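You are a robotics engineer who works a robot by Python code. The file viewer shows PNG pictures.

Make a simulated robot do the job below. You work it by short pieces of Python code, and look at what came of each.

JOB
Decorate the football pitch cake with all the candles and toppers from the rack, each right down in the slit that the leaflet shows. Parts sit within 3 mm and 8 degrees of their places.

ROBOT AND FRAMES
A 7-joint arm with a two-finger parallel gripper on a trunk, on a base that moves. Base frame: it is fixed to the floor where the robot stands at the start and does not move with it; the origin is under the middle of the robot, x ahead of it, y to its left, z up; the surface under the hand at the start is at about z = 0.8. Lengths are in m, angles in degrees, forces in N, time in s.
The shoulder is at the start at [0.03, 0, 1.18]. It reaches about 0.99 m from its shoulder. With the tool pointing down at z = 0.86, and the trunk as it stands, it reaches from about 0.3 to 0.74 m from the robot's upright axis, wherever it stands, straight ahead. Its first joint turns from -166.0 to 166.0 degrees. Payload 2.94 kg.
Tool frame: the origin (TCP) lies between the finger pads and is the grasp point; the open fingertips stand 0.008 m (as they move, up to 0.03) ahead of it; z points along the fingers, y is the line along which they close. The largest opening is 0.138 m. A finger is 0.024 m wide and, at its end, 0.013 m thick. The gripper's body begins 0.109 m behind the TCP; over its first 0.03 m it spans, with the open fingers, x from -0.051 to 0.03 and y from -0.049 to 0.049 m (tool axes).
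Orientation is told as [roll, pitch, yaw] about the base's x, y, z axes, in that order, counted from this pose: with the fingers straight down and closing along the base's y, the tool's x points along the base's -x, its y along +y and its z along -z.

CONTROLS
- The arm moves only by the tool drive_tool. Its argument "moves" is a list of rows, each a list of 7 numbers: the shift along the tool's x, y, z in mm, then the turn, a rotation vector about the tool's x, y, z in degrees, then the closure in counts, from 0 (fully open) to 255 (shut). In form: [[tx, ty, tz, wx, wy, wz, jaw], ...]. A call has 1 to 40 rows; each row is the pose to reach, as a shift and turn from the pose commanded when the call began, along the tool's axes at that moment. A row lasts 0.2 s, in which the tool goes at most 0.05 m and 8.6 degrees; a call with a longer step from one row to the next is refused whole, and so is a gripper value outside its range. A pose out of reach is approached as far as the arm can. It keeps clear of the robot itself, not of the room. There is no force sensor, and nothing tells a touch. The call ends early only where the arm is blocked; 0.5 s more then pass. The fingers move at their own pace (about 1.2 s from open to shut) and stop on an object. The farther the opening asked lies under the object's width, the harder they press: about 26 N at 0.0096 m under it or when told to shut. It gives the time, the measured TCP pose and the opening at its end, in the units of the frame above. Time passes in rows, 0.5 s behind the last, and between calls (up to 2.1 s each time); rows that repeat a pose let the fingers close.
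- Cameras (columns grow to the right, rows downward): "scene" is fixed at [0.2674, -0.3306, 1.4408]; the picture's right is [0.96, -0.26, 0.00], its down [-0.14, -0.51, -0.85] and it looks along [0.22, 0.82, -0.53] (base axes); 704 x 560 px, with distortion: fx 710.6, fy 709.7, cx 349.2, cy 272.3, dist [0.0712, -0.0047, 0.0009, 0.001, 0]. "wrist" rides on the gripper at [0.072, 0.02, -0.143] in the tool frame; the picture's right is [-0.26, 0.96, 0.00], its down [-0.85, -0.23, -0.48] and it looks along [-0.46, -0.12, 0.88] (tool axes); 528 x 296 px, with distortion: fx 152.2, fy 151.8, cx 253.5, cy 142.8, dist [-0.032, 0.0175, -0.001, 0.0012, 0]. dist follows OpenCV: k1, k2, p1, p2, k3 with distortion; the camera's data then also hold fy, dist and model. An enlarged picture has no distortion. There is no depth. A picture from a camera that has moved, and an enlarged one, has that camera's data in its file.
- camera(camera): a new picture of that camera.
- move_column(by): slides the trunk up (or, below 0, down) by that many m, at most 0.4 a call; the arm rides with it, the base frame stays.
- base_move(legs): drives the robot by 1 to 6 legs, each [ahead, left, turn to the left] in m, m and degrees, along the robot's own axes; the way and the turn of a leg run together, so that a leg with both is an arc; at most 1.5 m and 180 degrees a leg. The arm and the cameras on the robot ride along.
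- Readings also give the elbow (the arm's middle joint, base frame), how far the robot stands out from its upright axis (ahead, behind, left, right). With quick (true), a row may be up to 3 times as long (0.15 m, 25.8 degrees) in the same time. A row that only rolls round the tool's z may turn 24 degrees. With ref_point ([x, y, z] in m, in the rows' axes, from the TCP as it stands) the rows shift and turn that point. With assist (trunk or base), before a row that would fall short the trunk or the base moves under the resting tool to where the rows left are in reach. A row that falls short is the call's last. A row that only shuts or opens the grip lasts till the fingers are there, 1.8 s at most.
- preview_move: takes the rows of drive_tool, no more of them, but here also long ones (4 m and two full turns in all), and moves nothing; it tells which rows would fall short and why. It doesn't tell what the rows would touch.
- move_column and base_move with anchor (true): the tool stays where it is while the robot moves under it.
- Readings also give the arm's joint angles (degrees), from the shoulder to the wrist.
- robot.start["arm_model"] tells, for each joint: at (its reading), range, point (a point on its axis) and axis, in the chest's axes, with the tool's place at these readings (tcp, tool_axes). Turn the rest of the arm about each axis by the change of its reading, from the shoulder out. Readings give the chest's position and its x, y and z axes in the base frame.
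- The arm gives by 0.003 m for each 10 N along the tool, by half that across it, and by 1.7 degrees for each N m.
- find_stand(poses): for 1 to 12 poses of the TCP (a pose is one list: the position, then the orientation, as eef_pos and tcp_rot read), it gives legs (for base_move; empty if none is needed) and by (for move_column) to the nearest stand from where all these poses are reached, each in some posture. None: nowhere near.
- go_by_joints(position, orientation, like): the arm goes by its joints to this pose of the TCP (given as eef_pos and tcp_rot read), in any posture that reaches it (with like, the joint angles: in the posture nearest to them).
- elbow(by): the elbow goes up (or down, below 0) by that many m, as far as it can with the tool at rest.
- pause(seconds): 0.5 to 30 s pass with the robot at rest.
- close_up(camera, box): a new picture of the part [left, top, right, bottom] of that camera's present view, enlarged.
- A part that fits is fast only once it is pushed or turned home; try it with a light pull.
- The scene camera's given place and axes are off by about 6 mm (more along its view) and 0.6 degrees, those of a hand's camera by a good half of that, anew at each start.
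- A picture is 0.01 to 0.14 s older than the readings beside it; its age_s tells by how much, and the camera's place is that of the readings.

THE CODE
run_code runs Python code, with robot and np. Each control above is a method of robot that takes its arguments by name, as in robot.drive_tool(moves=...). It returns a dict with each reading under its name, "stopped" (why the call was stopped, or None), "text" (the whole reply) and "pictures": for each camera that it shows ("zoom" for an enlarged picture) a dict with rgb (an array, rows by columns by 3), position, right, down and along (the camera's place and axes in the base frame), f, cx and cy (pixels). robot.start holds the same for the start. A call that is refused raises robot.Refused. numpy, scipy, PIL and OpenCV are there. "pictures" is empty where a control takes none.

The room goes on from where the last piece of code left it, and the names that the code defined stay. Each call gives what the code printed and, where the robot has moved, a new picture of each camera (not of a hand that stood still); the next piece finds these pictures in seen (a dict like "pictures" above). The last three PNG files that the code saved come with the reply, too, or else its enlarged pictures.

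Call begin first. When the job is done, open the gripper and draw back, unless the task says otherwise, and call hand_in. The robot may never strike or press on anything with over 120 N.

Request:
begin()

```text
The code runs in /workdir/runs/start0.
time_s: 0.0
eef_pos: [0.3894, 0.1891, 1.1634]
tcp_rot: [0.0, 0.0, 0.0]
opening: 0.138
joint angles: [9.2, 7.0, 40.0, 106.7, -4.9, 68.0, 32.4]
elbow: [0.1028, 0.0097, 1.5306]
trunk travel left (down, up): [-0.4, 0.054]
robot x, y, heading: [-0.0004, 0.0005, 0.1]
stands out: [0.44, 0.283, 0.283, 0.283]
chest position: [-0.0003, -0.0001, 1.18]
chest axes: [[1.0, 0.0, 0.0], [0.0, 1.0, 0.0], [0.0, 0.0, 1.0]]
at 0 s; pictures: scene, wrist
```

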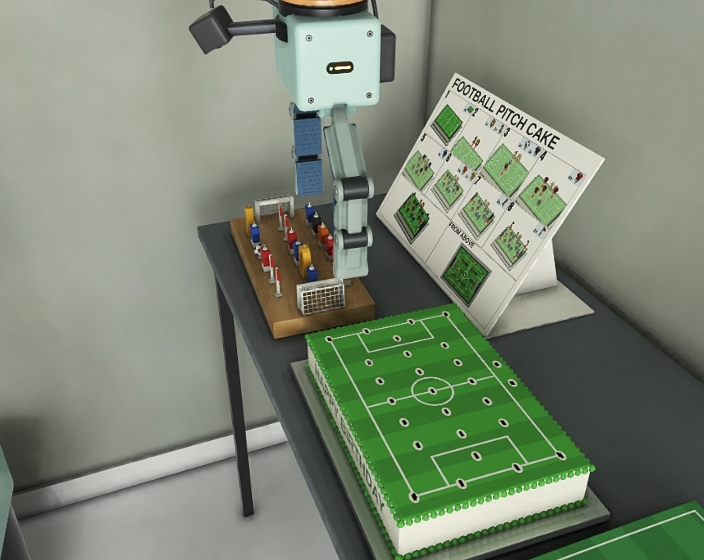

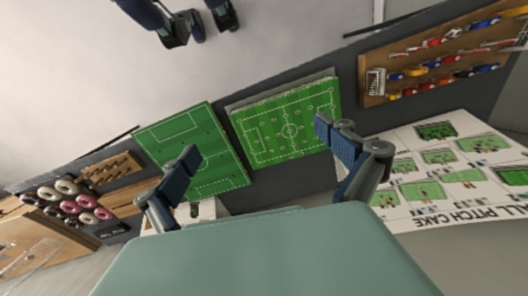

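```python
print(robot.start.keys())
for k,v in robot.start.items():
    if k!='pictures': print(k,v)
for c,p in robot.start['pictures'].items():
    print(c,{k:v for k,v in p.items() if k!='rgb'})
r=robot.close_up(camera='scene',box=[370,60,620,340]); print(r['text'])
r=robot.close_up(camera='scene',box=[220,180,390,345])
r=robot.close_up(camera='scene',box=[285,290,615,560])
```

```text
dict_keys(['stopped', 'text', 'time_s', 'eef_pos', 'tcp_rot', 'opening', 'joint angles', 'elbow', 'trunk travel left (down, up)', 'robot x, y, heading', 'stands out', 'chest position', 'chest axes', 'pictures', 'arm_model'])
stopped None
text time_s: 0.0
eef_pos: [0.3894, 0.1891, 1.1634]
tcp_rot: [0.0, 0.0, 0.0]
opening: 0.138
joint angles: [9.2, 7.0, 40.0, 106.7, -4.9, 68.0, 32.4]
elbow: [0.1028, 0.0097, 1.5306]
trunk travel left (down, up): [-0.4, 0.054]
robot x, y, heading: [-0.0004, 0.0005, 0.1]
stands out: [0.44, 0.283, 0.283, 0.283]
chest position: [-0.0003, -0.0001, 1.18]
chest axes: [[1.0, 0.0, 0.0], [0.0, 1.0, 0.0], [0.0, 0.0, 1.0]]
time_s 0.0
eef_pos [0.3894, 0.1891, 1.1634]
tcp_rot [0.0, 0.0, 0.0]
opening 0.138
joint angles [9.2, 7.0, 40.0, 106.7, -4.9, 68.0, 32.4]
elbow [0.1028, 0.0097, 1.5306]
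trunk travel left (down, up) [-0.4, 0.054]
robot x, y, heading [-0.0004, 0.0005, 0.1]
stands out [0.44, 0.283, 0.283, 0.283]
chest position [-0.0003, -0.0001, 1.18]
chest axes [[1.0, 0.0, 0.0], [0.0, 1.0, 0.0], [0.0, 0.0, 1.0]]
arm_model {'at': [9.25, 7.04, 40.0, 106.66, -4.88, 67.99, 32.38], 'range': [[-164.0, 164.0], [-84.0, 118.0], [-147.0, 147.0], [2.0, 147.0], [-164.0, 164.0], [-115.0, 115.0], [-172.0, 172.0]], 'point': [[0.03, 0.0, -0.14], [0.03, 0.0, 0.0], [0.0431, -0.0021, 0.1072], [0.1028, 0.0104, 0.3541], [0.2028, 0.0704, 0.3437], [0.3892, 0.1886, 0.2546], [0.3892, 0.1886, 0.1846]], 'axis': [[0.0, 0.0, -1.0], [0.1607, 0.987, 0.0], [0.121, -0.0197, 0.9925], [-0.5066, 0.8586, 0.0788], [0.7831, 0.4964, -0.3746], [-0.5355, 0.8446, -0.0001], [0.0002, 0.0001, -1.0]], 'slides': [False, False, False, False, False, False, False], 'tcp': [0.3893, 0.1886, -0.0174], 'tool_axes': [[-1.0, 0.0001, -0.0002], [0.0001, 1.0, 0.0001], [0.0002, 0.0001, -1.0]]}
scene {'position': array([ 0.2674, -0.3306,  1.4408]), 'right': array([ 0.9646, -0.2638,  0.    ]), 'down': array([-0.1407, -0.5145, -0.8459]), 'along': array([ 0.2231,  0.8159, -0.5334]), 'f': 710.6, 'cx': 349.2, 'cy': 272.3, 'fy': 709.7, 'dist': array([ 0.0712, -0.0047,  0.0009,  0.001 ,  0.    ]), 'model': 'radial', 'age_s': 0.081}
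wrist {'position': array([0.3176, 0.2091, 1.3042]), 'right': array([ 2.627e-01,  9.648e-01, -2.000e-04]), 'down': array([ 0.8483, -0.2309,  0.4764]), 'along': array([ 0.4597, -0.1254, -0.8792]), 'f': 152.2, 'cx': 253.5, 'cy': 142.8, 'fy': 151.8, 'dist': array([-0.032 ,  0.0175, -0.001 ,  0.0012,  0.    ]), 'model': 'radial', 'age_s': 0.096}
2.02 times; it has an f, cx and cy of its own
at 0 s; pictures: 002_zoom.png, 003_zoom.png, 004_zoom.png
```

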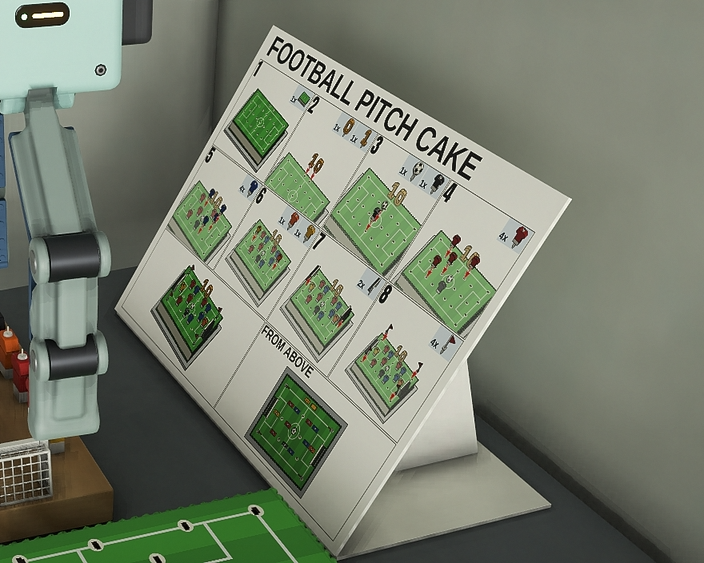

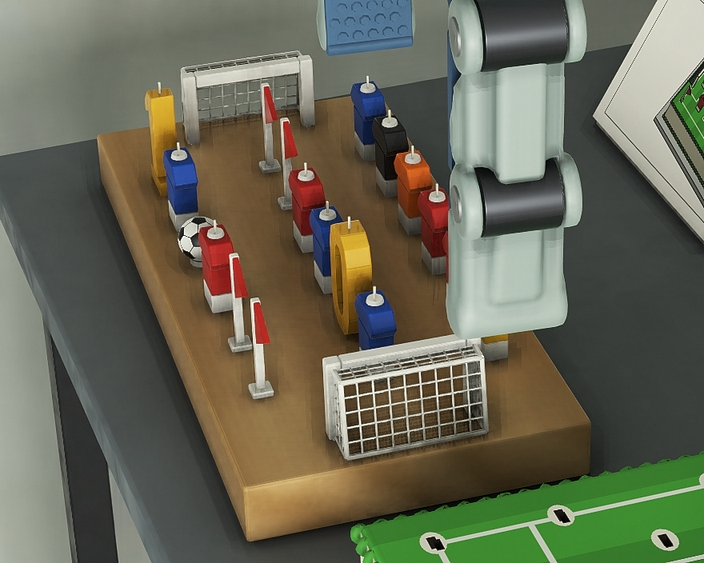

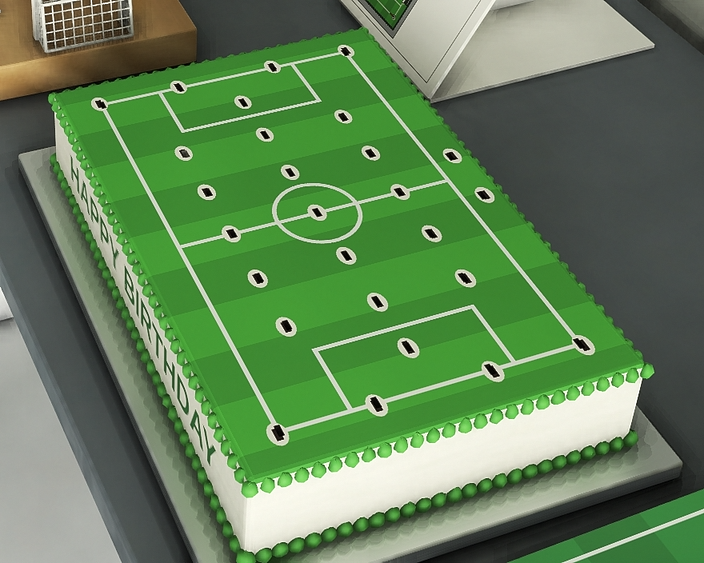

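```python
import cv2, os
from PIL import Image
print(os.getcwd(), os.listdir('.'))
def pinfo(p): print({k:v for k,v in p.items() if k!='rgb'}, p['rgb'].shape)
r=robot.close_up(camera='scene',box=[410,230,527,323]); pinfo(r['pictures']['zoom'])
A=r['pictures']['zoom']
r=robot.close_up(camera='scene',box=[420,85,537,178])
r=robot.close_up(camera='scene',box=[480,135,597,228])
```

```text
/workdir/runs/start0 ['now.json', '.link', '.new', '.mark', '.shown', 'printed.txt', 'pics']
{'position': array([ 0.2674, -0.3306,  1.4408]), 'right': array([ 0.9646, -0.2638,  0.    ]), 'down': array([-0.1407, -0.5145, -0.8459]), 'along': array([ 0.2231,  0.8159, -0.5334]), 'f': 4302.5, 'cx': -367.5, 'cy': 256.2, 'age_s': 0.081} (563, 704, 3)
at 0 s; pictures: 005_zoom.png, 006_zoom.png, 007_zoom.png
```

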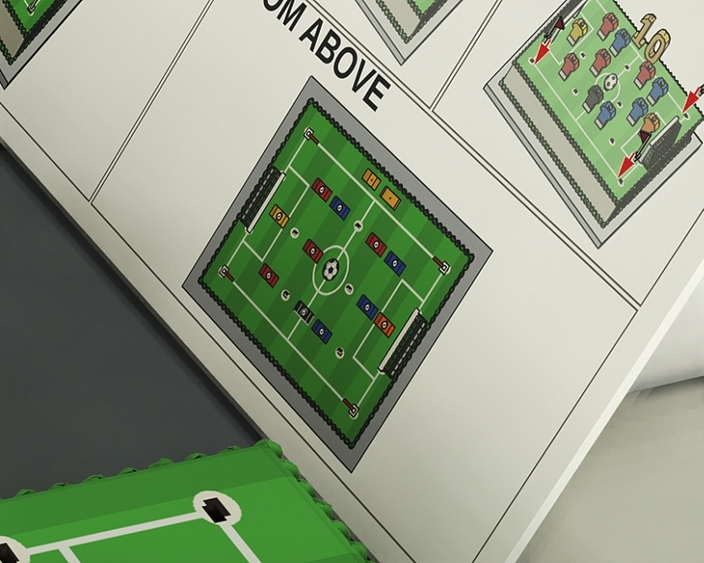

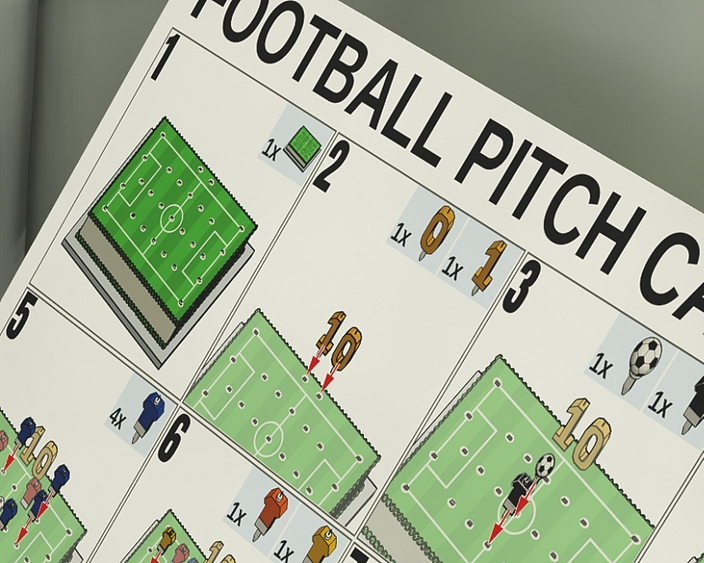

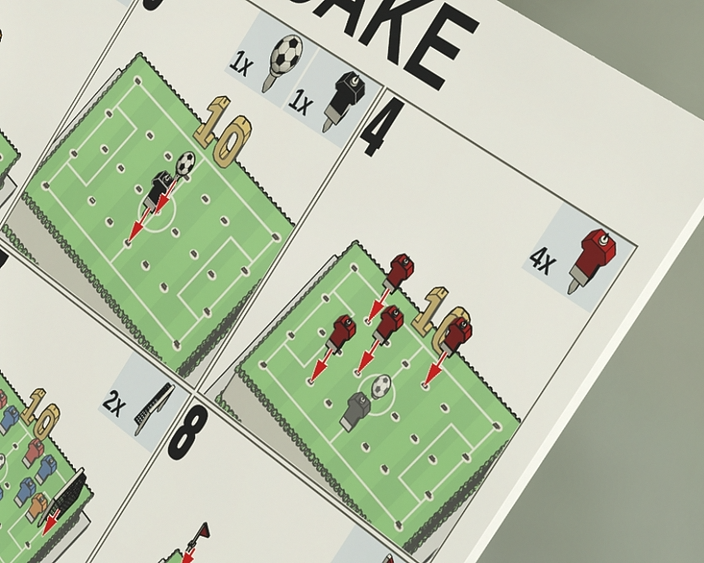

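```python
def K(p): return np.array([[p['f'],0,p['cx']],[0,p.get('fy',p['f']),p['cy']],[0,0,1.]])
def Rm(p): return np.array([p['right'],p['down'],p['along']])
def tiles(box,w=117,h=93,cam='scene',ov=12):
    out=[]
    x0,y0,x1,y1=box
    nx=int(np.ceil((x1-x0-ov)/(w-ov))); ny=int(np.ceil((y1-y0-ov)/(h-ov)))
    for y in np.linspace(y0,y1-h,ny):
        for x in np.linspace(x0,x1-w,nx):
            out.append(robot.close_up(camera=cam,box=[int(x),int(y),int(x)+w,int(y)+h])['pictures']['zoom'])
    return out
def stitch(T,Hn,size):
    # Hn maps output px -> normalized camera coords
    acc=np.zeros((size[1],size[0],3)); W=np.zeros((size[1],size[0]))
    for p in T:
        H=K(p)@Hn
        im=cv2.warpPerspective(p['rgb'],H,size,flags=cv2.INTER_CUBIC|cv2.WARP_INVERSE_MAP)
        h,w=p['rgb'].shape[:2]
        m=np.minimum.outer(np.minimum(np.arange(h),np.arange(h)[::-1]),np.minimum(np.arange(w),np.arange(w)[::-1])).astype(np.float32)
        m=np.clip(m-3,0,None)**2
        m=cv2.warpPerspective(m,H,size,flags=cv2.INTER_LINEAR|cv2.WARP_INVERSE_MAP)
        acc+=im*m[...,None]; W+=m
    return (acc/np.maximum(W,1e-6)[...,None]).astype(np.uint8)
TL=tiles([370,65,612,342])
S0=robot.start['pictures']['scene']
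def norm(p,uv):
    uv=np.array(uv,float).reshape(-1,1,2)
    return cv2.undistortPoints(uv,K(p),np.array(p.get('dist',np.zeros(5)),float)).reshape(-1,2)
c=norm(S0,[[456,72],[604,159],[489,336],[376,214]])
Wd,Hd=1800,1500
Hn=cv2.getPerspectiveTransform(np.float32([[0,0],[Wd,0],[Wd,Hd],[0,Hd]]),np.float32(c))
LF=stitch(TL,Hn,(Wd,Hd))
Image.fromarray(LF).save('leaf.png')
Image.fromarray(LF[950:1500,850:1800]).resize((1900,1100),Image.LANCZOS).save('leaf_top.png')
Image.fromarray(LF[950:1500,0:950]).resize((1900,1100),Image.LANCZOS).save('leaf_fin.png')
```

```text
at 0 s; pictures: leaf.png, leaf_top.png, leaf_fin.png
```

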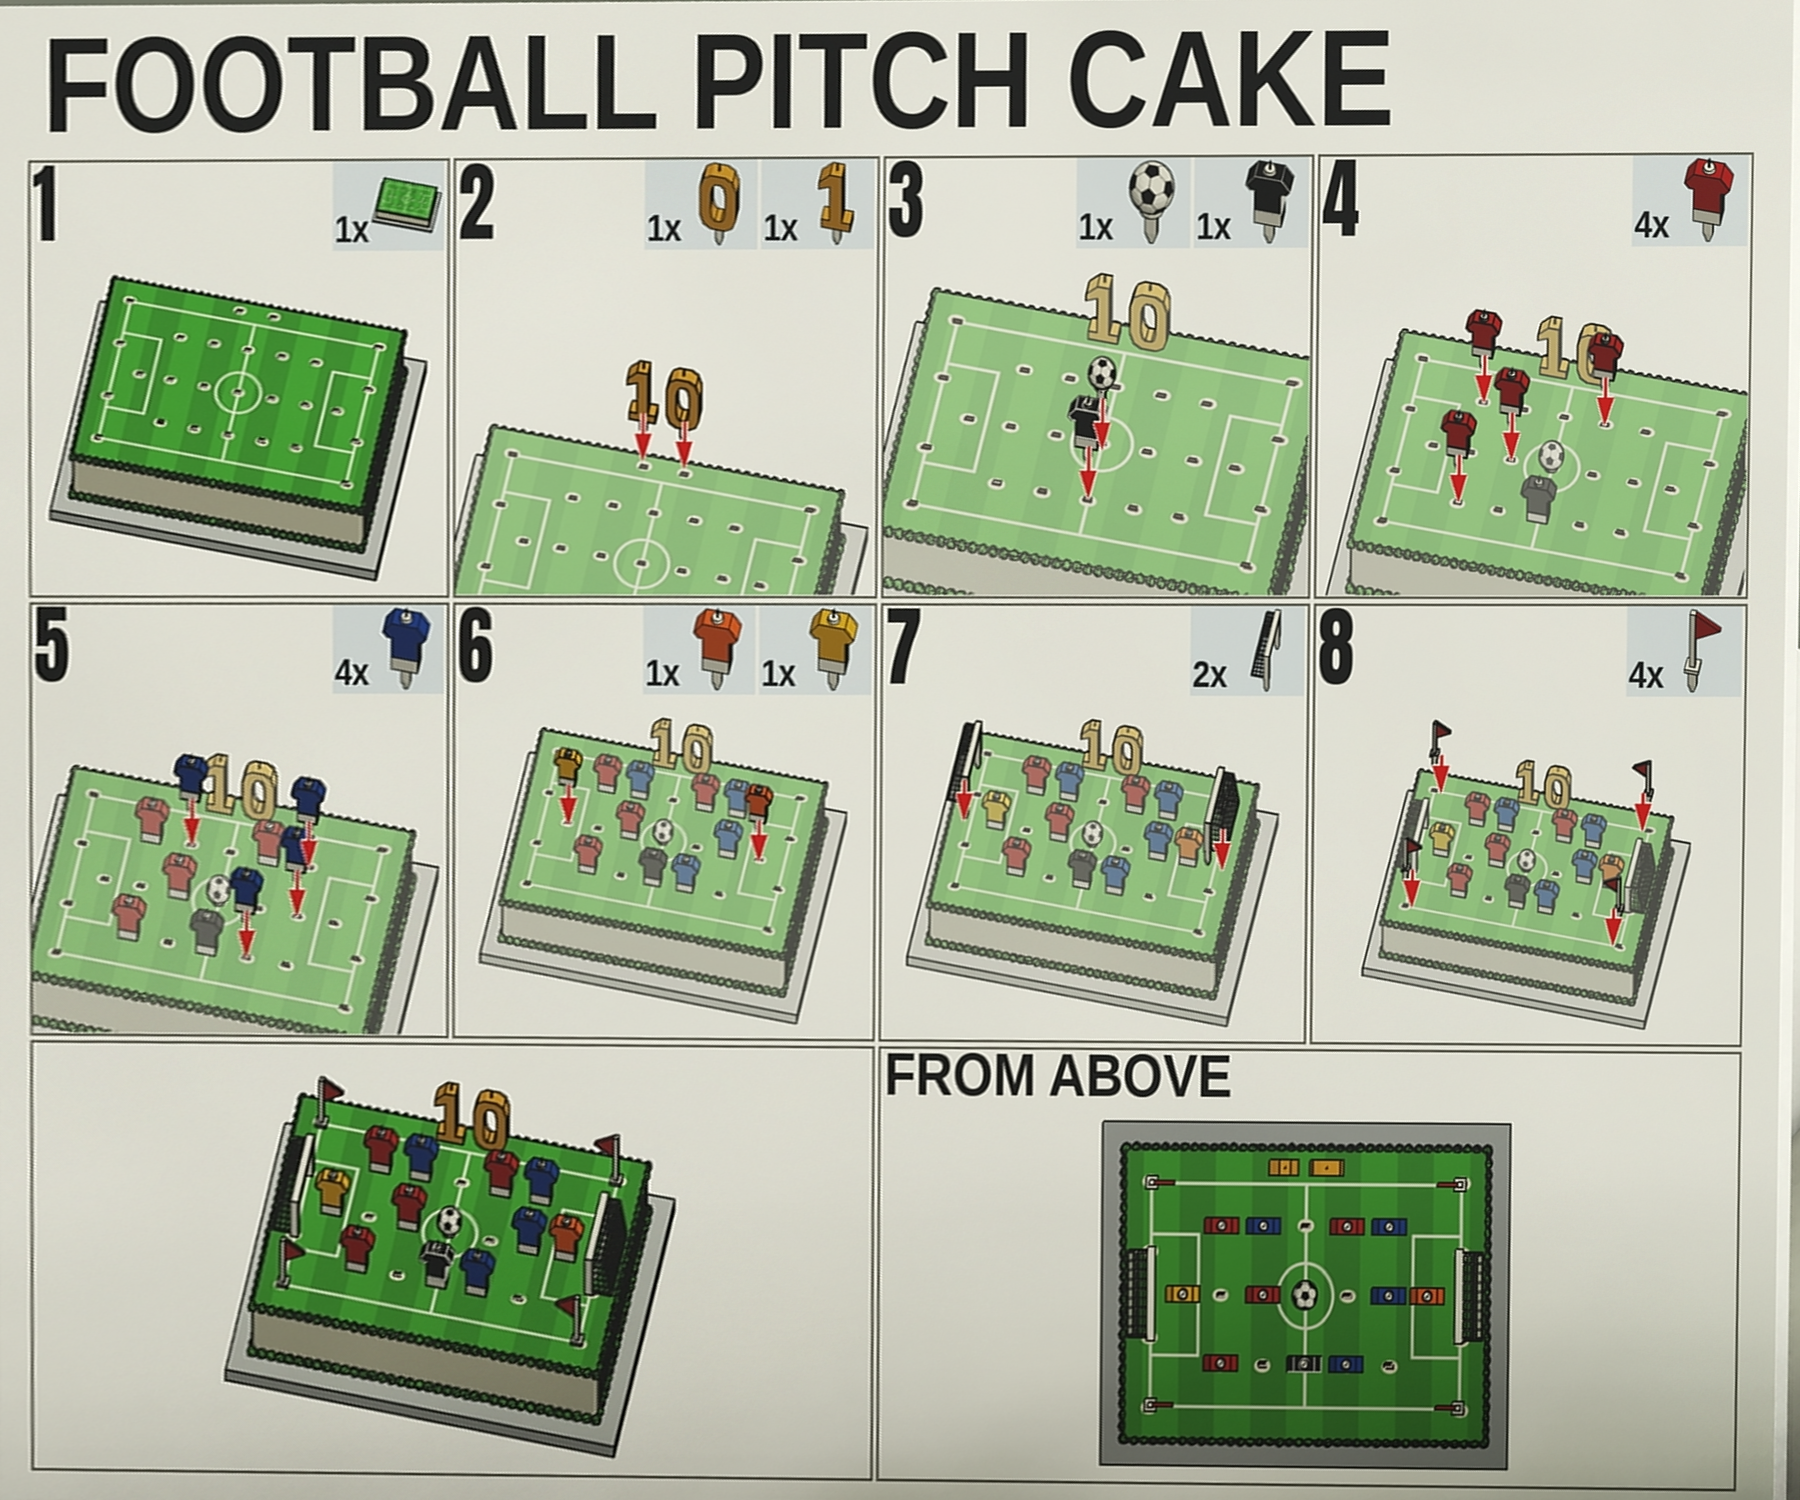

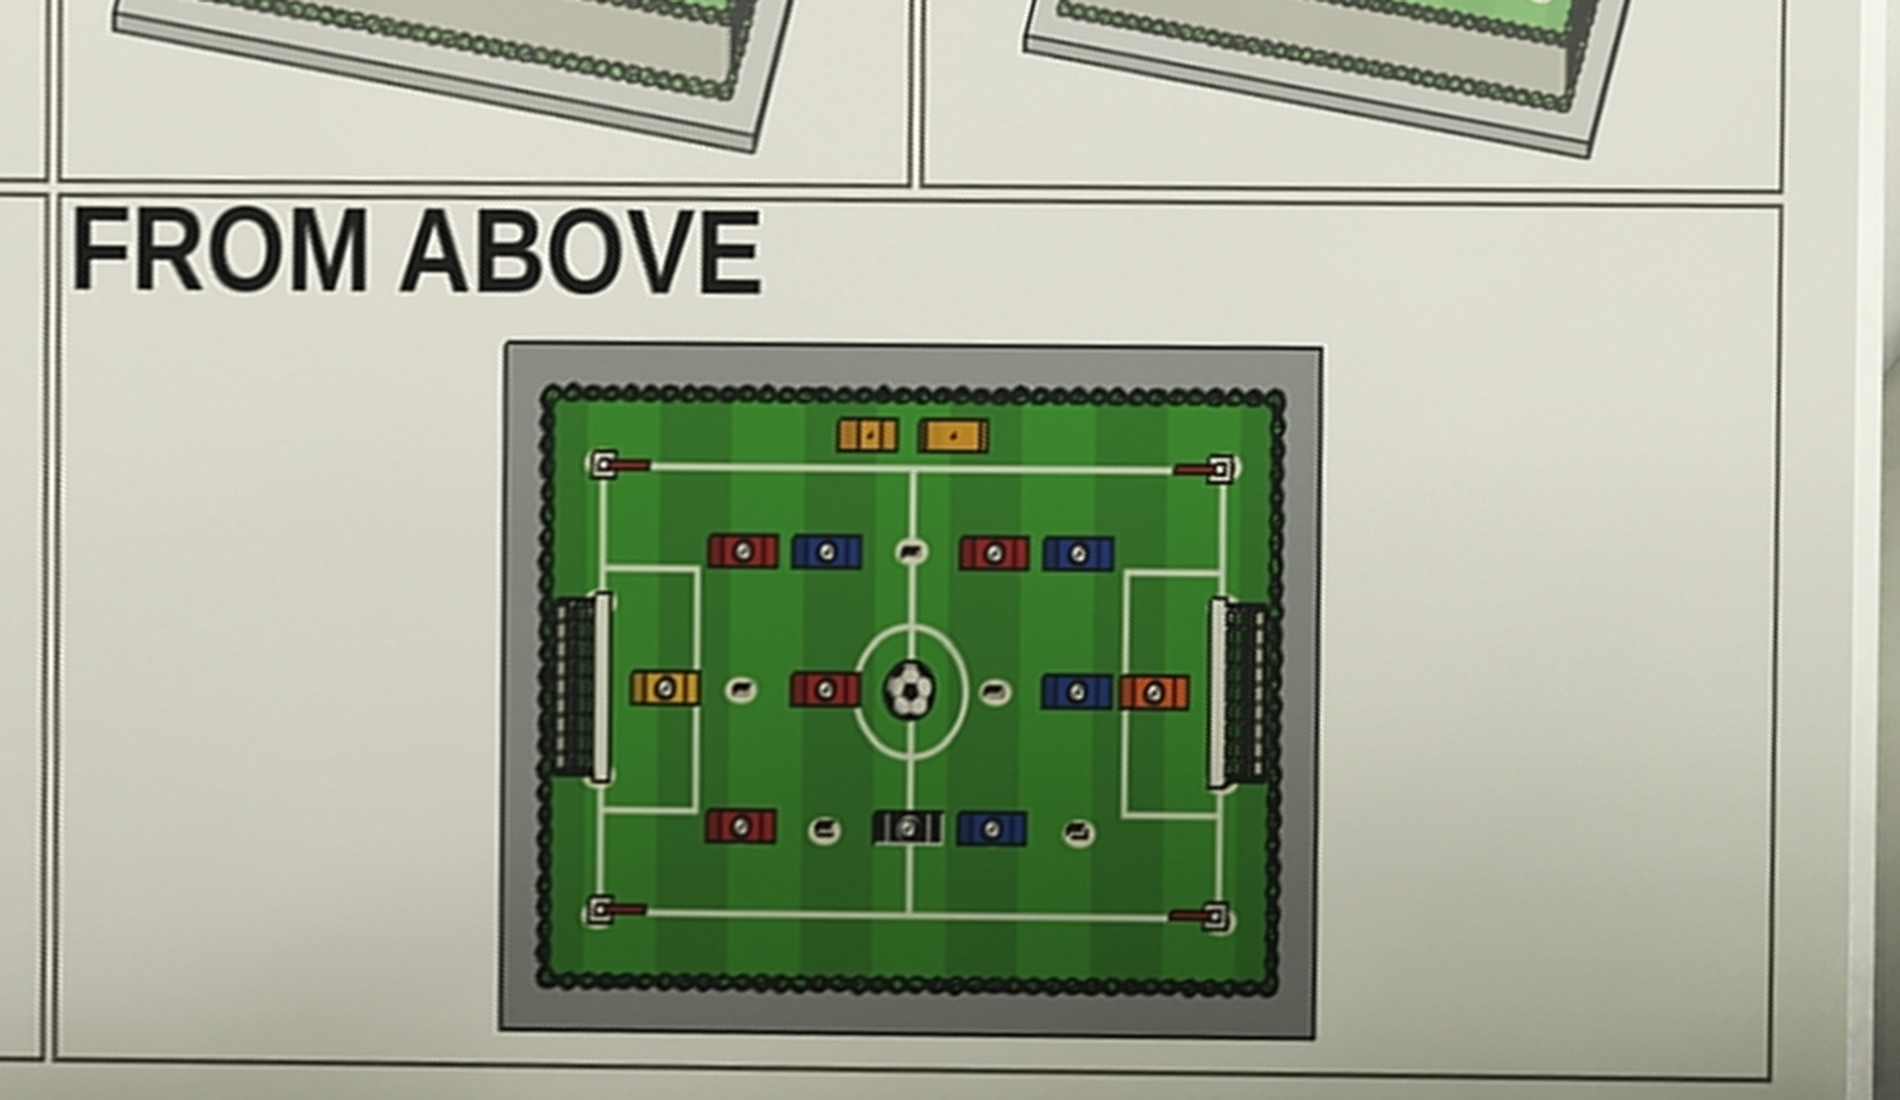

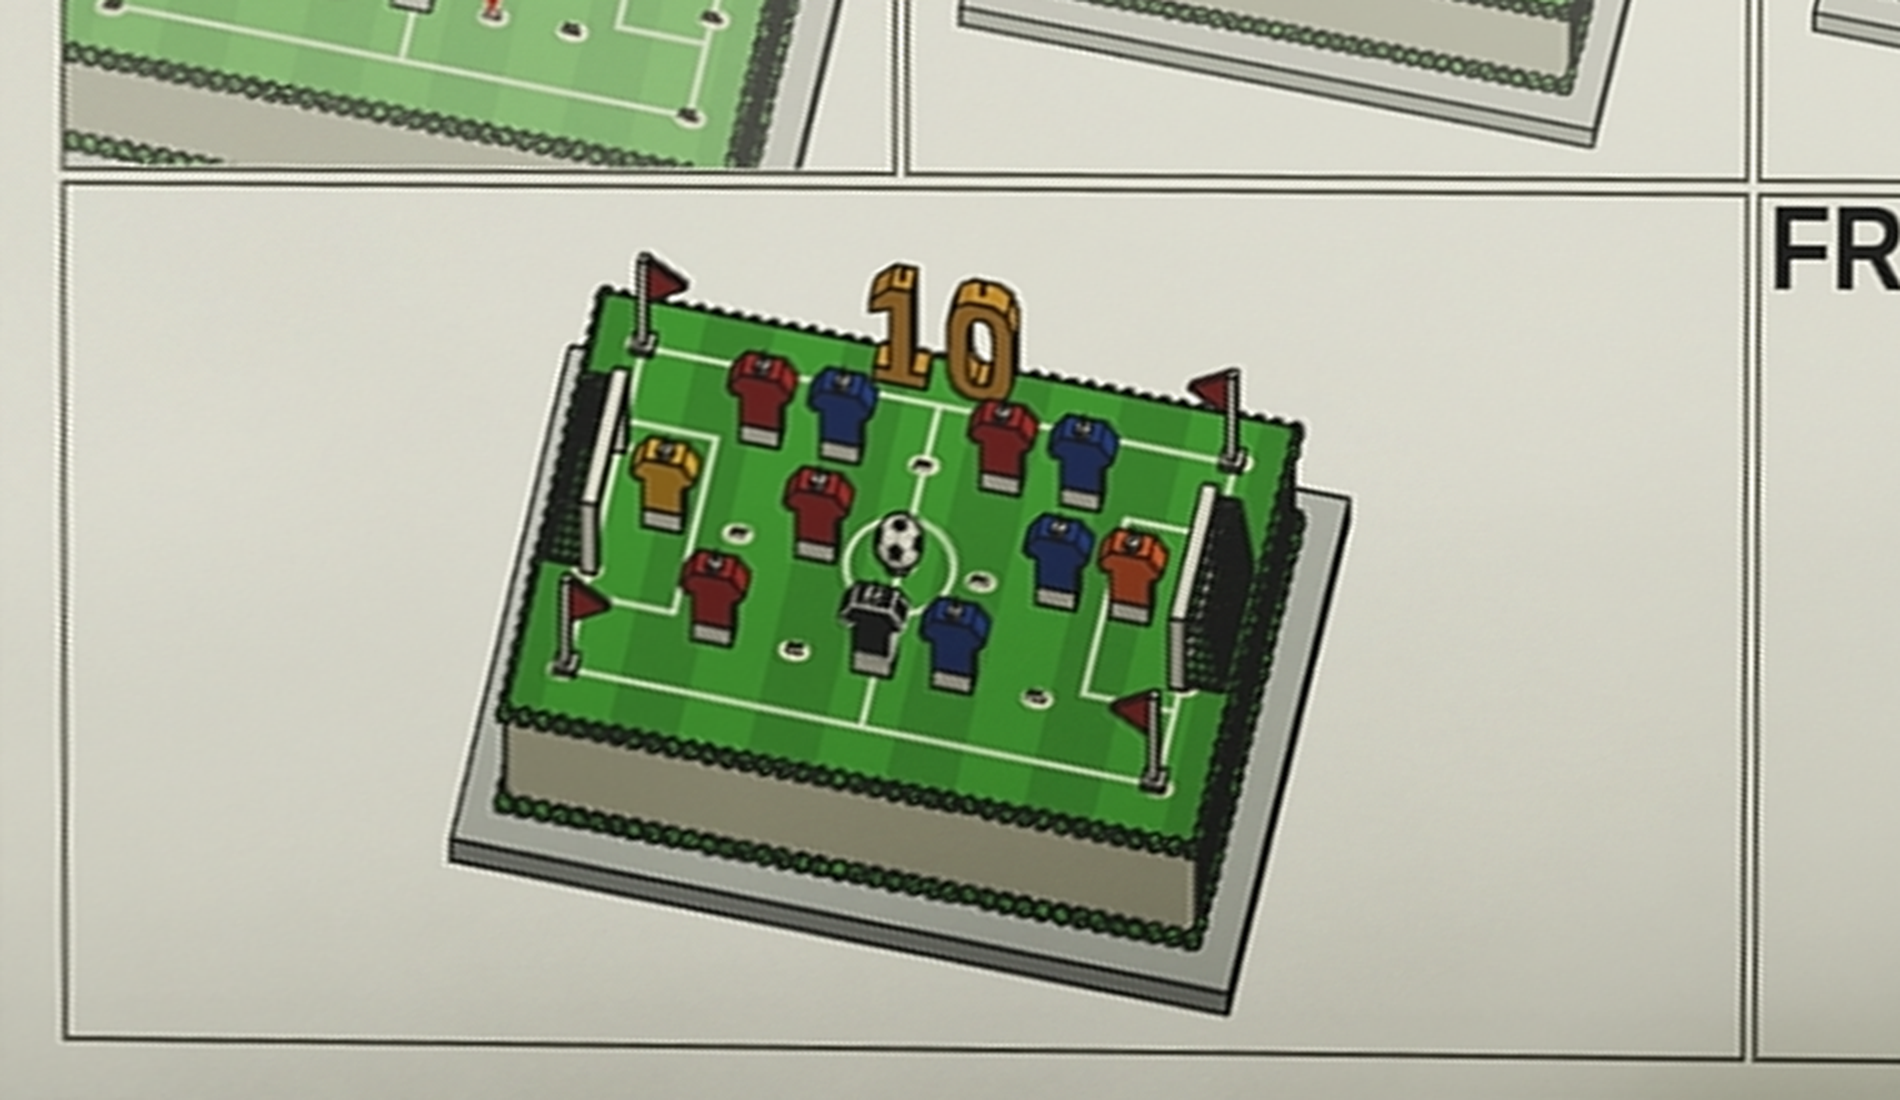

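```python
import time, pickle
from scipy.spatial.transform import Rotation as Rot
from scipy.optimize import least_squares
np.set_printoptions(precision=4,suppress=True,linewidth=160)
D0=np.diag([-1.,1,-1])
def rpy2R(rpy): return Rot.from_euler('xyz',rpy,degrees=True).as_matrix()@D0
def R2rpy(R): return Rot.from_matrix(R@D0).as_euler('xyz',degrees=True)
def ray(p,uv):
    n=norm(p,uv); d=np.c_[n,np.ones(len(n))]@Rm(p); return d/np.linalg.norm(d,axis=1)[:,None]
def onz(p,uv,z):
    d=ray(p,uv); t=(z-p['position'][2])/d[:,2]; return p['position']+d*t[:,None]
def proj(p,X):
    X=np.array(X,float).reshape(-1,3); c=(X-p['position'])@Rm(p).T
    uv,_=cv2.projectPoints(c,np.zeros(3),np.zeros(3),K(p),np.array(p.get('dist',np.zeros(5)),float)); return uv.reshape(-1,2)
def tri(obs):
    A=np.zeros((3,3)); b=np.zeros(3); L=[]
    for p,uv in obs:
        d=ray(p,uv)[0]; M=np.eye(3)-np.outer(d,d); A+=M; b+=M@p['position']; L.append((M,p['position']))
    X=np.linalg.solve(A,b); return X,[round(1000*np.linalg.norm(M@(X-o)),2) for M,o in L]
W0=robot.start['pictures']['wrist']
print(tri([(S0,[432,391]),(W0,[293,131])]))
r=robot.close_up(camera='wrist',box=[210,60,370,180]); pinfo(r['pictures']['zoom']); print(r['text'])
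r=robot.close_up(camera='wrist',box=[350,0,528,120]); pinfo(r['pictures']['zoom'])
```

```text
(array([0.5414, 0.2791, 0.8544]), [np.float64(2.71), np.float64(2.71)])
{'position': array([0.3176, 0.2091, 1.3042]), 'right': array([ 0.2627,  0.9648, -0.0002]), 'down': array([ 0.8483, -0.2309,  0.4764]), 'along': array([ 0.4597, -0.1254, -0.8792]), 'f': 370.2, 'cx': 174.1, 'cy': 204.1, 'age_s': 0.096} (296, 528, 3)
2.43 times; it has an f, cx and cy of its own
{'position': array([0.3176, 0.2091, 1.3042]), 'right': array([ 0.2627,  0.9648, -0.0002]), 'down': array([ 0.8483, -0.2309,  0.4764]), 'along': array([ 0.4597, -0.1254, -0.8792]), 'f': 366.3, 'cx': -164.4, 'cy': 347.0, 'age_s': 0.096} (296, 528, 3)
at 0 s; pictures: 020_zoom.png, 021_zoom.png
```

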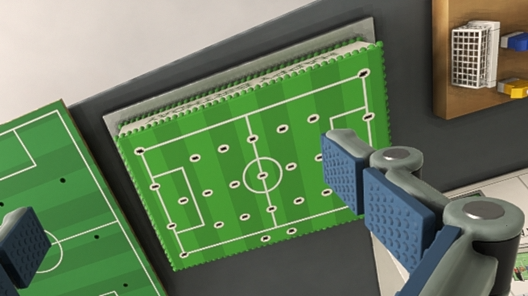

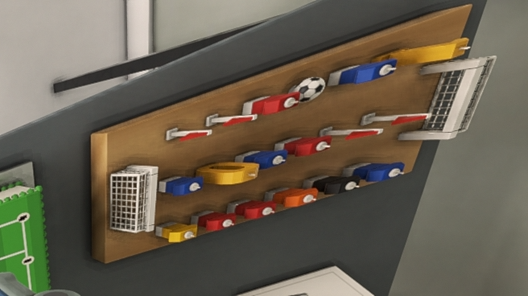

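```python
print('cake corners',onz(S0,[[330,339],[447,314],[562,455],[415,497],[432,391]],0.862))
print('table',onz(S0,[[198,227],[355,560],[556,258],[704,380]],0.8))
print('rack bottom',onz(S0,[[278,338],[374,316]],0.8))
print('rack top',onz(S0,[[231,219],[277,323],[374,301]],0.825))
print('leaflet bottom',onz(S0,[[376,214],[489,336]],0.8))
print('leg',onz(S0,[[248,515]],0.0), 'wall',onz(S0,[[100,490],[280,445]],0.0))
print(onz(W0,[[140,130],[330,66],[500,5]],0.8))
r=robot.close_up(camera='wrist',box=[90,0,270,100])
```

```text
cake corners [[0.441  0.4011 0.862 ]
 [0.6122 0.4135 0.862 ]
 [0.6329 0.1388 0.862 ]
 [0.4611 0.126  0.862 ]
 [0.5349 0.2698 0.862 ]]
table [[0.304  0.8783 0.8   ]
 [0.3955 0.116  0.8   ]
 [0.8937 0.6001 0.8   ]
 [0.923  0.2628 0.8   ]]
rack bottom [[0.3864 0.5021 0.8   ]
 [0.5389 0.5177 0.8   ]]
rack top [[0.3637 0.8464 0.825 ]
 [0.3868 0.5053 0.825 ]
 [0.5398 0.522  0.825 ]]
leaflet bottom [[0.6417 0.841  0.8   ]
 [0.6878 0.4251 0.8   ]]
leg [[0.3365 0.8627 0.    ]] wall [[-0.012   1.0421  0.    ]
 [ 0.4538  1.0688 -0.    ]]
[[ 0.4211 -0.2495  0.8   ]
 [ 0.3895  0.4254  0.8   ]
 [ 0.3721  0.81    0.8   ]]
at 0 s; pictures: 022_zoom.png
```

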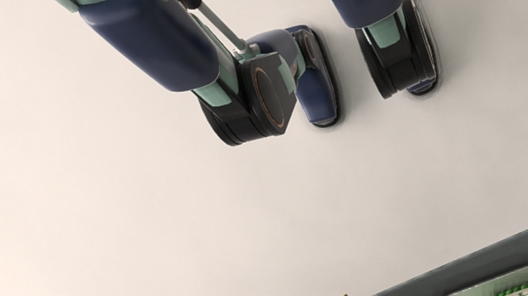

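```python
r=robot.base_move(legs=[[-0.01,0.44,0]]); print(r['text'])
```

```text
time_s: 7.4
eef_pos: [0.382, 0.5067, 1.1628]
tcp_rot: [0.0, 0.0, 0.0]
opening: 0.138
joint angles: [9.2, 7.0, 40.0, 106.7, -4.9, 68.0, 32.4]
elbow: [0.0964, 0.3264, 1.5328]
trunk travel left (down, up): [-0.4, 0.054]
robot x, y, heading: [-0.005, 0.3162, -0.2]
stands out: [0.44, 0.283, 0.283, 0.283]
chest position: [-0.0063, 0.3185, 1.1795]
chest axes: [[1.0, 0.0, 0.0], [0.0, 1.0, 0.0], [0.0, 0.0, 1.0]]
stopped in leg 1: the robot was blocked (the scanner: something stands in the base's way); the commanded pose is now the measured one
at 7 s; pictures: scene, wrist
```

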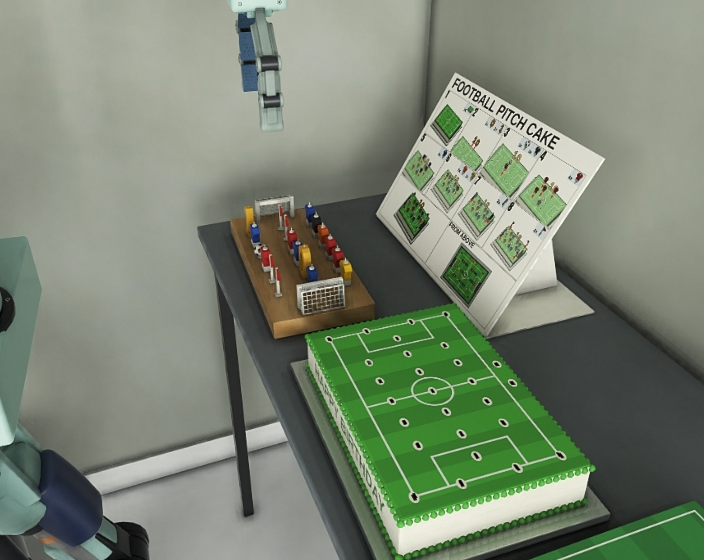

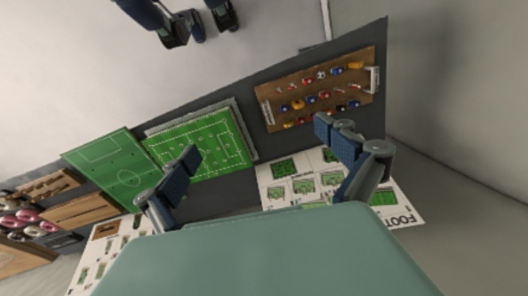

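```python
CMD={'p':np.array(r['eef_pos']),'R':rpy2R(r['tcp_rot']),'jaw':0}
LOG=[]; LAST=[r]
def mkrows(wps,step=0.04,rstep=8.0):
    # wps: list of dict(p,R,jaw,step,hold)
    p0,R0=CMD['p'],CMD['R']; p,R,j=p0.copy(),R0.copy(),CMD['jaw']; rows=[]
    for w in wps:
        p1=np.array(w.get('p',p),float); R1=w.get('R',R); j1=w.get('jaw',j)
        rv=Rot.from_matrix(R.T@R1).as_rotvec()
        n=max(1,int(np.ceil(np.linalg.norm(p1-p)/w.get('step',step)-1e-9)),int(np.ceil(np.degrees(np.linalg.norm(rv))/w.get('rstep',rstep)-1e-9)))
        for i in list(range(1,n+1))+[n]*w.get('hold',0):
            s=i/n; pp=p+(p1-p)*s; RR=R@Rot.from_rotvec(rv*s).as_matrix()
            rows.append((pp,RR,j1))
        p,R,j=p1,R1,j1
    return rows
def relrows(rows):
    p0,R0=CMD['p'],CMD['R']
    return [[*map(float,1000*R0.T@(pp-p0)),*map(float,np.degrees(Rot.from_matrix(R0.T@RR).as_rotvec())),int(j)] for pp,RR,j in rows]
def run(wps,verbose=True,**kw):
    rows=mkrows(wps,**kw)
    while rows:
        n=1
        while n<min(40,len(rows)) and np.degrees(Rot.from_matrix(CMD['R'].T@rows[n][1]).magnitude())<170: n+=1
        ch,rows=rows[:n],rows[n:]
        r=robot.drive_tool(moves=relrows(ch)); LAST[0]=r
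        CMD['p'],CMD['R'],CMD['jaw']=ch[-1][0].copy(),ch[-1][1].copy(),ch[-1][2]
        if r['stopped'] or 'short' in r['text'] or 'commanded' in r['text']:
            print('!!',r['text']); CMD['p']=np.array(r['eef_pos']); CMD['R']=rpy2R(r['tcp_rot']); raise RuntimeError('stopped')
    LOG.append((CMD['p'].copy(),CMD['R'].copy(),np.array(r['eef_pos']),np.array(r['tcp_rot']),r['opening'],r['joint angles']))
    if verbose: status(r)
    return r
def status(r):
    e=1000*(np.array(r['eef_pos'])-CMD['p']); er=np.degrees(Rot.from_matrix(rpy2R(r['tcp_rot'])@CMD['R'].T).as_rotvec())
    print('t',r['time_s'],'pos',r['eef_pos'],'err',e.round(1),'rerr',er.round(2),'open',r['opening'])
def prev(wps):
    rows=mkrows(wps,step=10,rstep=90)
    return robot.preview_move(moves=relrows(rows))['text']
for yaw in (-86,94):
    R=rpy2R([0,0,yaw])
    print(yaw,prev([dict(p=[0.45,0.5,1.0],R=R),dict(p=[0.52,0.81,1.0]),dict(p=[0.52,0.81,0.86]),dict(p=[0.38,0.81,0.86]),dict(p=[0.64,0.13,1.0]),dict(p=[0.64,0.13,0.88]),dict(p=[0.44,0.13,0.88])]))
```

```text
-86 every row is in reach
94 every row is in reach
at 7 s; pictures: scene, wrist
```

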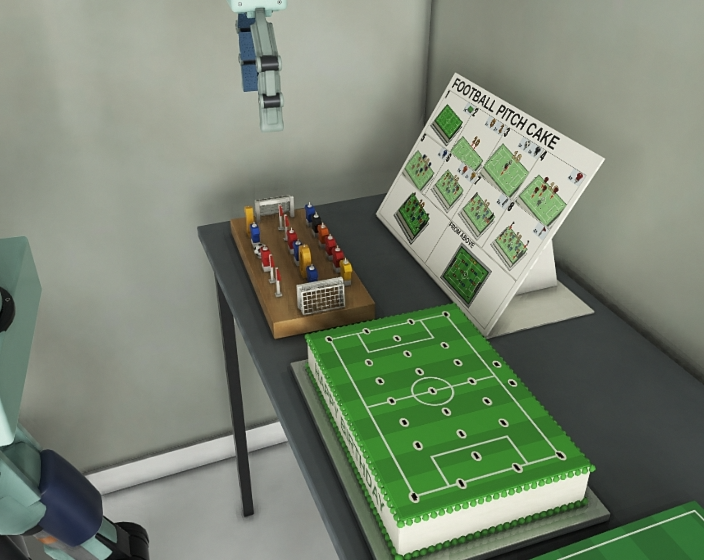

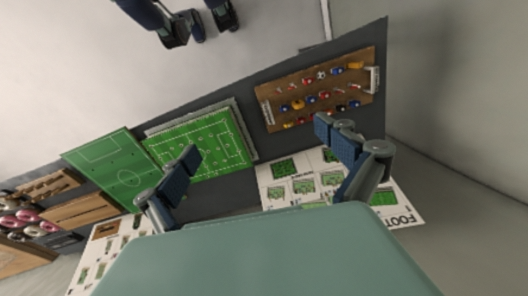

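```python
def mosaic(T,f=None):
    f=f or T[0]['f']
    cs=[]
    for p in T:
        h,w=p['rgb'].shape[:2]
        cs+= [[(0-p['cx'])/p['f'],(0-p['cy'])/p['f']],[(w-p['cx'])/p['f'],(h-p['cy'])/p['f']]]
    cs=np.array(cs); lo=cs.min(0); hi=cs.max(0)
    q={k:T[0][k] for k in ('position','right','down','along')}; q['f']=f; q['cx']=-lo[0]*f; q['cy']=-lo[1]*f
    q['rgb']=stitch(T,np.linalg.inv(K(q)),tuple(((hi-lo)*f).astype(int)))
    return q
SC=mosaic(tiles([295,295,605,535])); SR=mosaic(tiles([225,185,385,345]))
Image.fromarray(SC['rgb']).save('sc.png'); Image.fromarray(SR['rgb']).save('sr.png')
pinfo(SC); pinfo(SR)
```

```text
{'position': array([ 0.2674, -0.3306,  1.4408]), 'right': array([ 0.9646, -0.2638,  0.    ]), 'down': array([-0.1407, -0.5145, -0.8459]), 'along': array([ 0.2231,  0.8159, -0.5334]), 'f': 4277.0, 'cx': np.float64(326.09999999999997), 'cy': np.float64(-134.7)} (1437, 1852, 3)
{'position': array([ 0.2674, -0.3306,  1.4408]), 'right': array([ 0.9646, -0.2638,  0.    ]), 'down': array([-0.1407, -0.5145, -0.8459]), 'along': array([ 0.2231,  0.8159, -0.5334]), 'f': 4282.9, 'cx': np.float64(747.3), 'cy': np.float64(528.0273953705868)} (967, 963, 3)
at 7 s; pictures: sc.png, sr.png
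```

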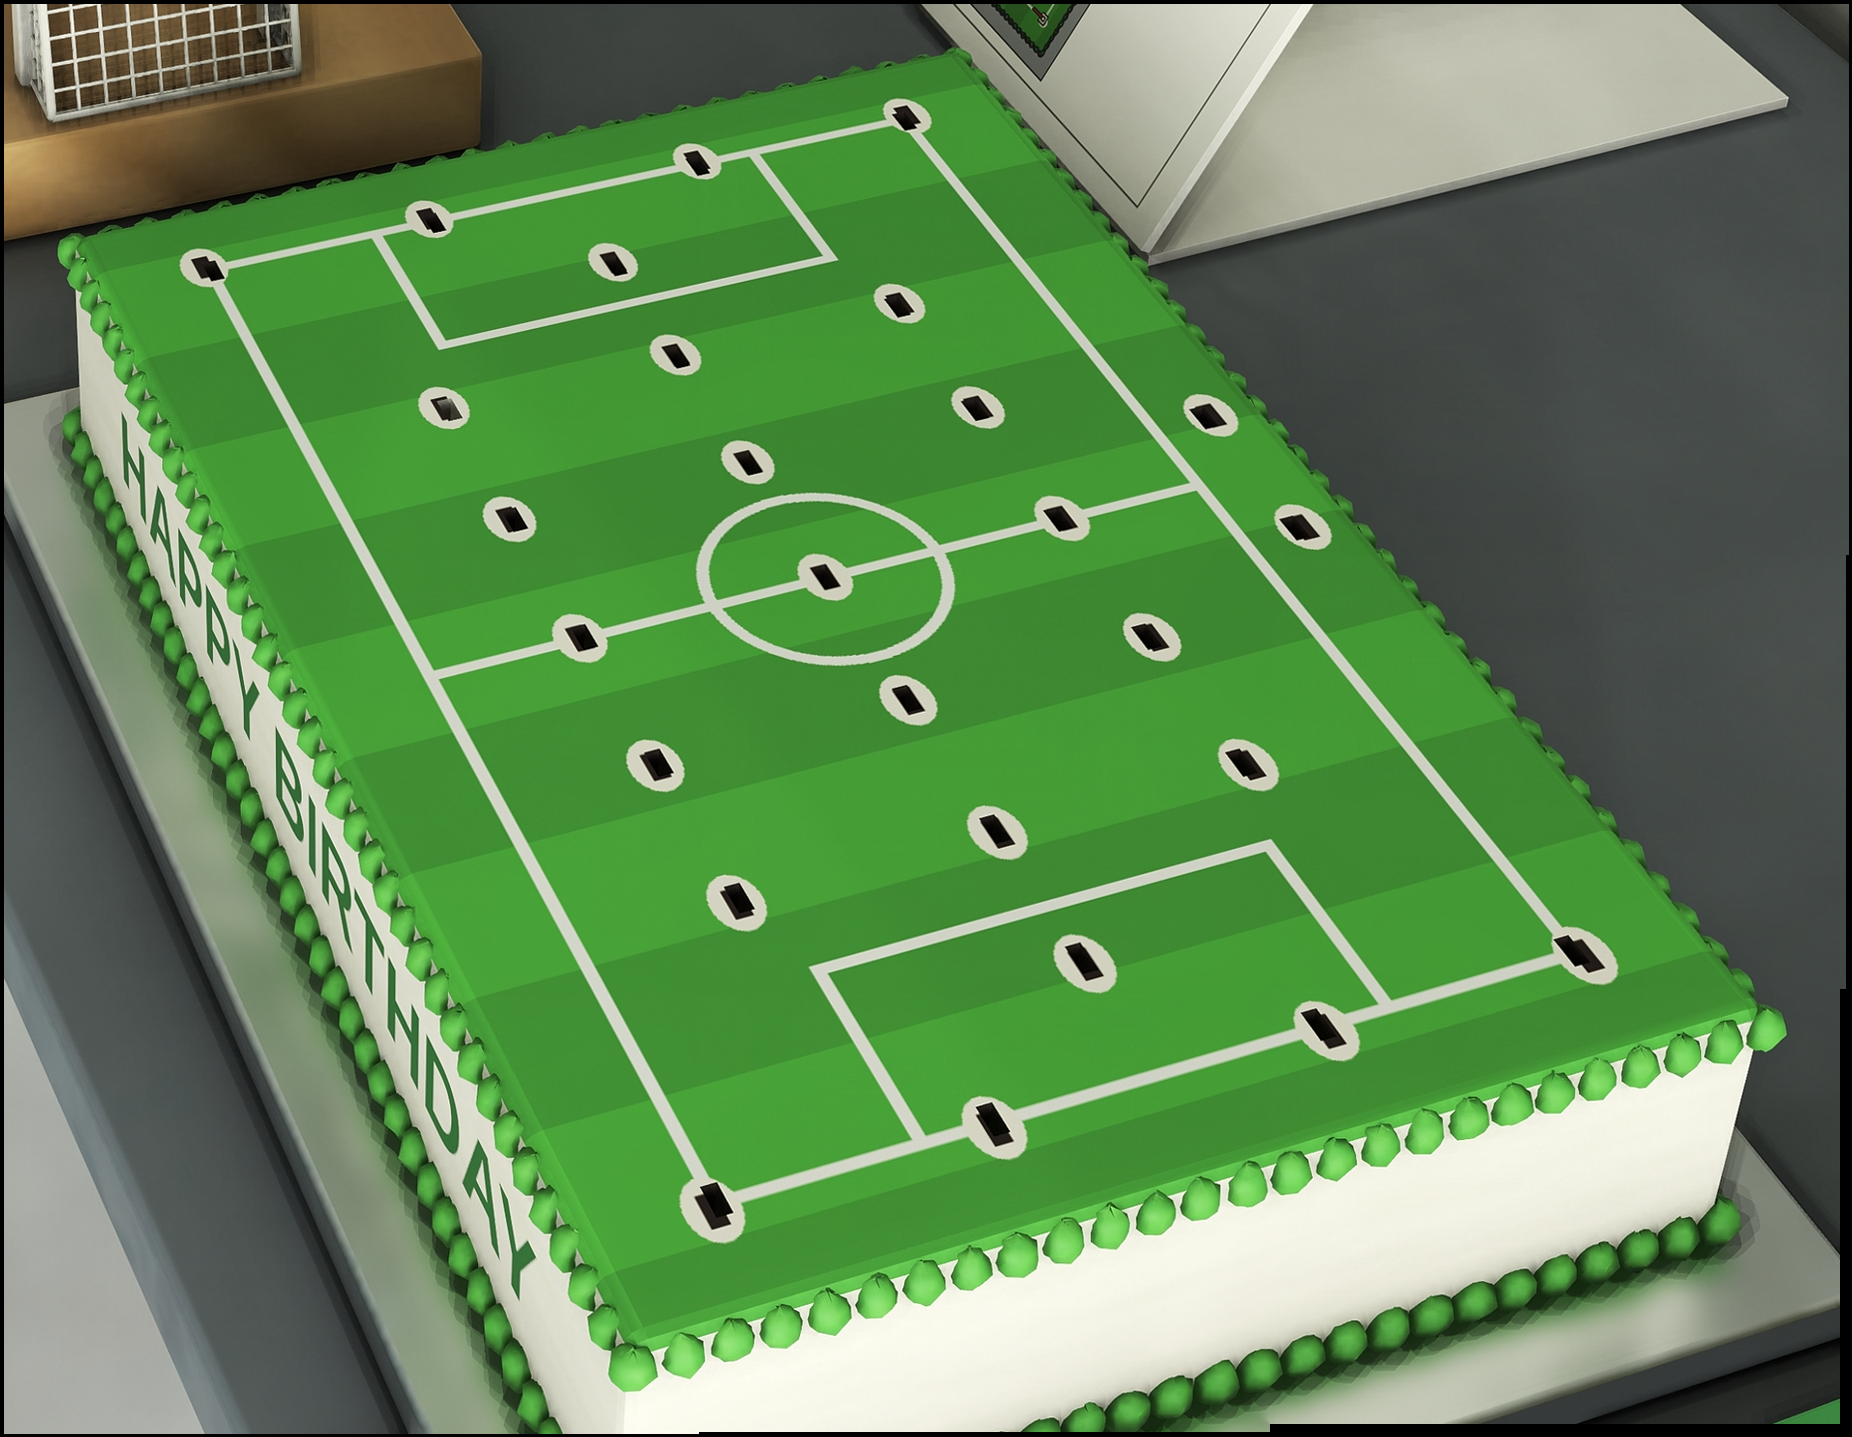

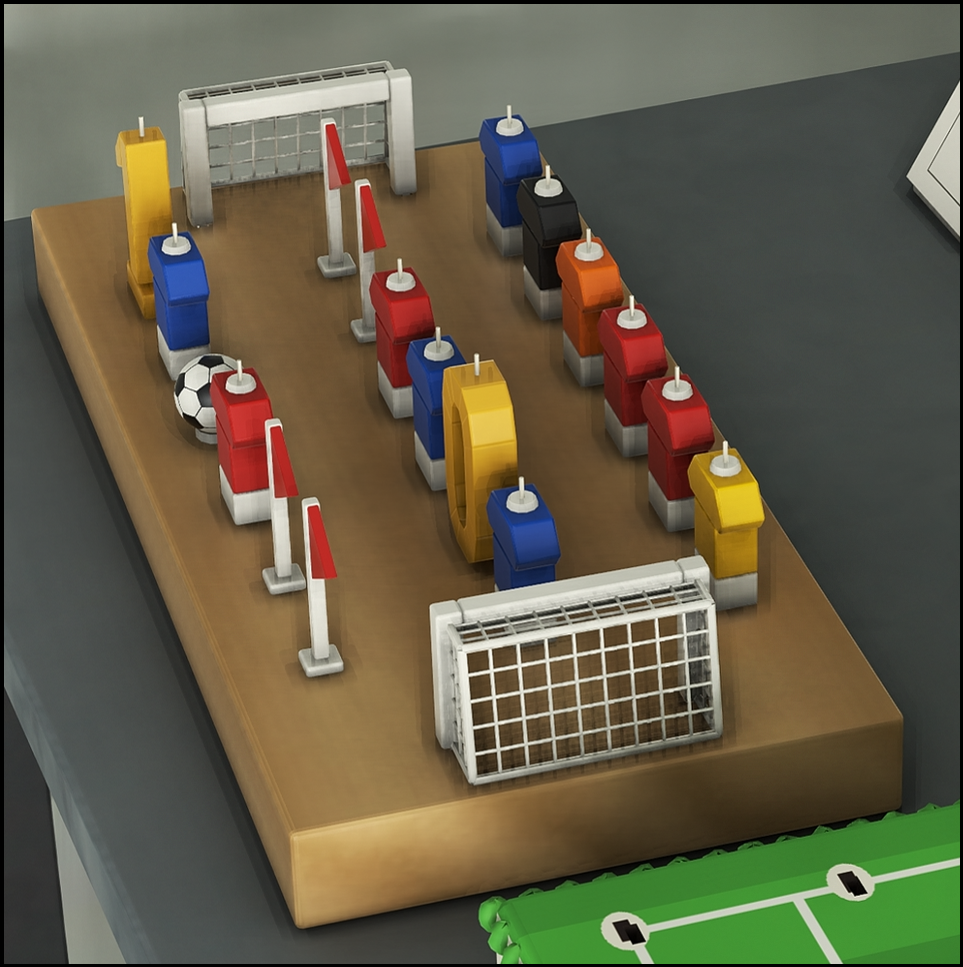

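```python
def RY(y): return rpy2R([0,0,y])
r=run([dict(p=[0.48,0.33,1.1],R=RY(-86),jaw=190),dict(p=[0.53,0.27,0.98],hold=2)]); print(r['text'])
pinfo(r['pictures']['wrist'])
z=robot.close_up(camera='wrist',box=[150,60,360,200]); pinfo(z['pictures']['zoom'])
```

```text
t 11.1 pos [0.5294, 0.2687, 0.9801] err [-0.6 -1.3  0.1] rerr [0.2  0.01 0.2 ] open 0.0353
time_s: 11.1
eef_pos: [0.5294, 0.2687, 0.9801]
tcp_rot: [0.0, 0.2, -85.8]
opening: 0.0353
joint angles: [16.9, 34.3, 15.0, 98.7, -10.9, 48.5, 88.7]
elbow: [0.2449, 0.2576, 1.4571]
joints allow a turn about the tool's z of: [140.0, -300.0]
trunk travel left (down, up): [-0.4, 0.054]
robot x, y, heading: [-0.005, 0.3162, -0.2]
stands out: [0.587, 0.283, 0.283, 0.283]
chest position: [-0.0062, 0.3185, 1.1791]
chest axes: [[1.0, 0.0, -0.0001], [0.0, 1.0, 0.0001], [0.0001, -0.0001, 1.0]]
Traceback (most recent call last):
  File "code9", line 3, in <module>
    pinfo(r['pictures']['wrist'])
          ~~~~~~~~~~~~~^^^^^^^^^
KeyError: 'wrist'
at 11 s; pictures: scene, wrist
```

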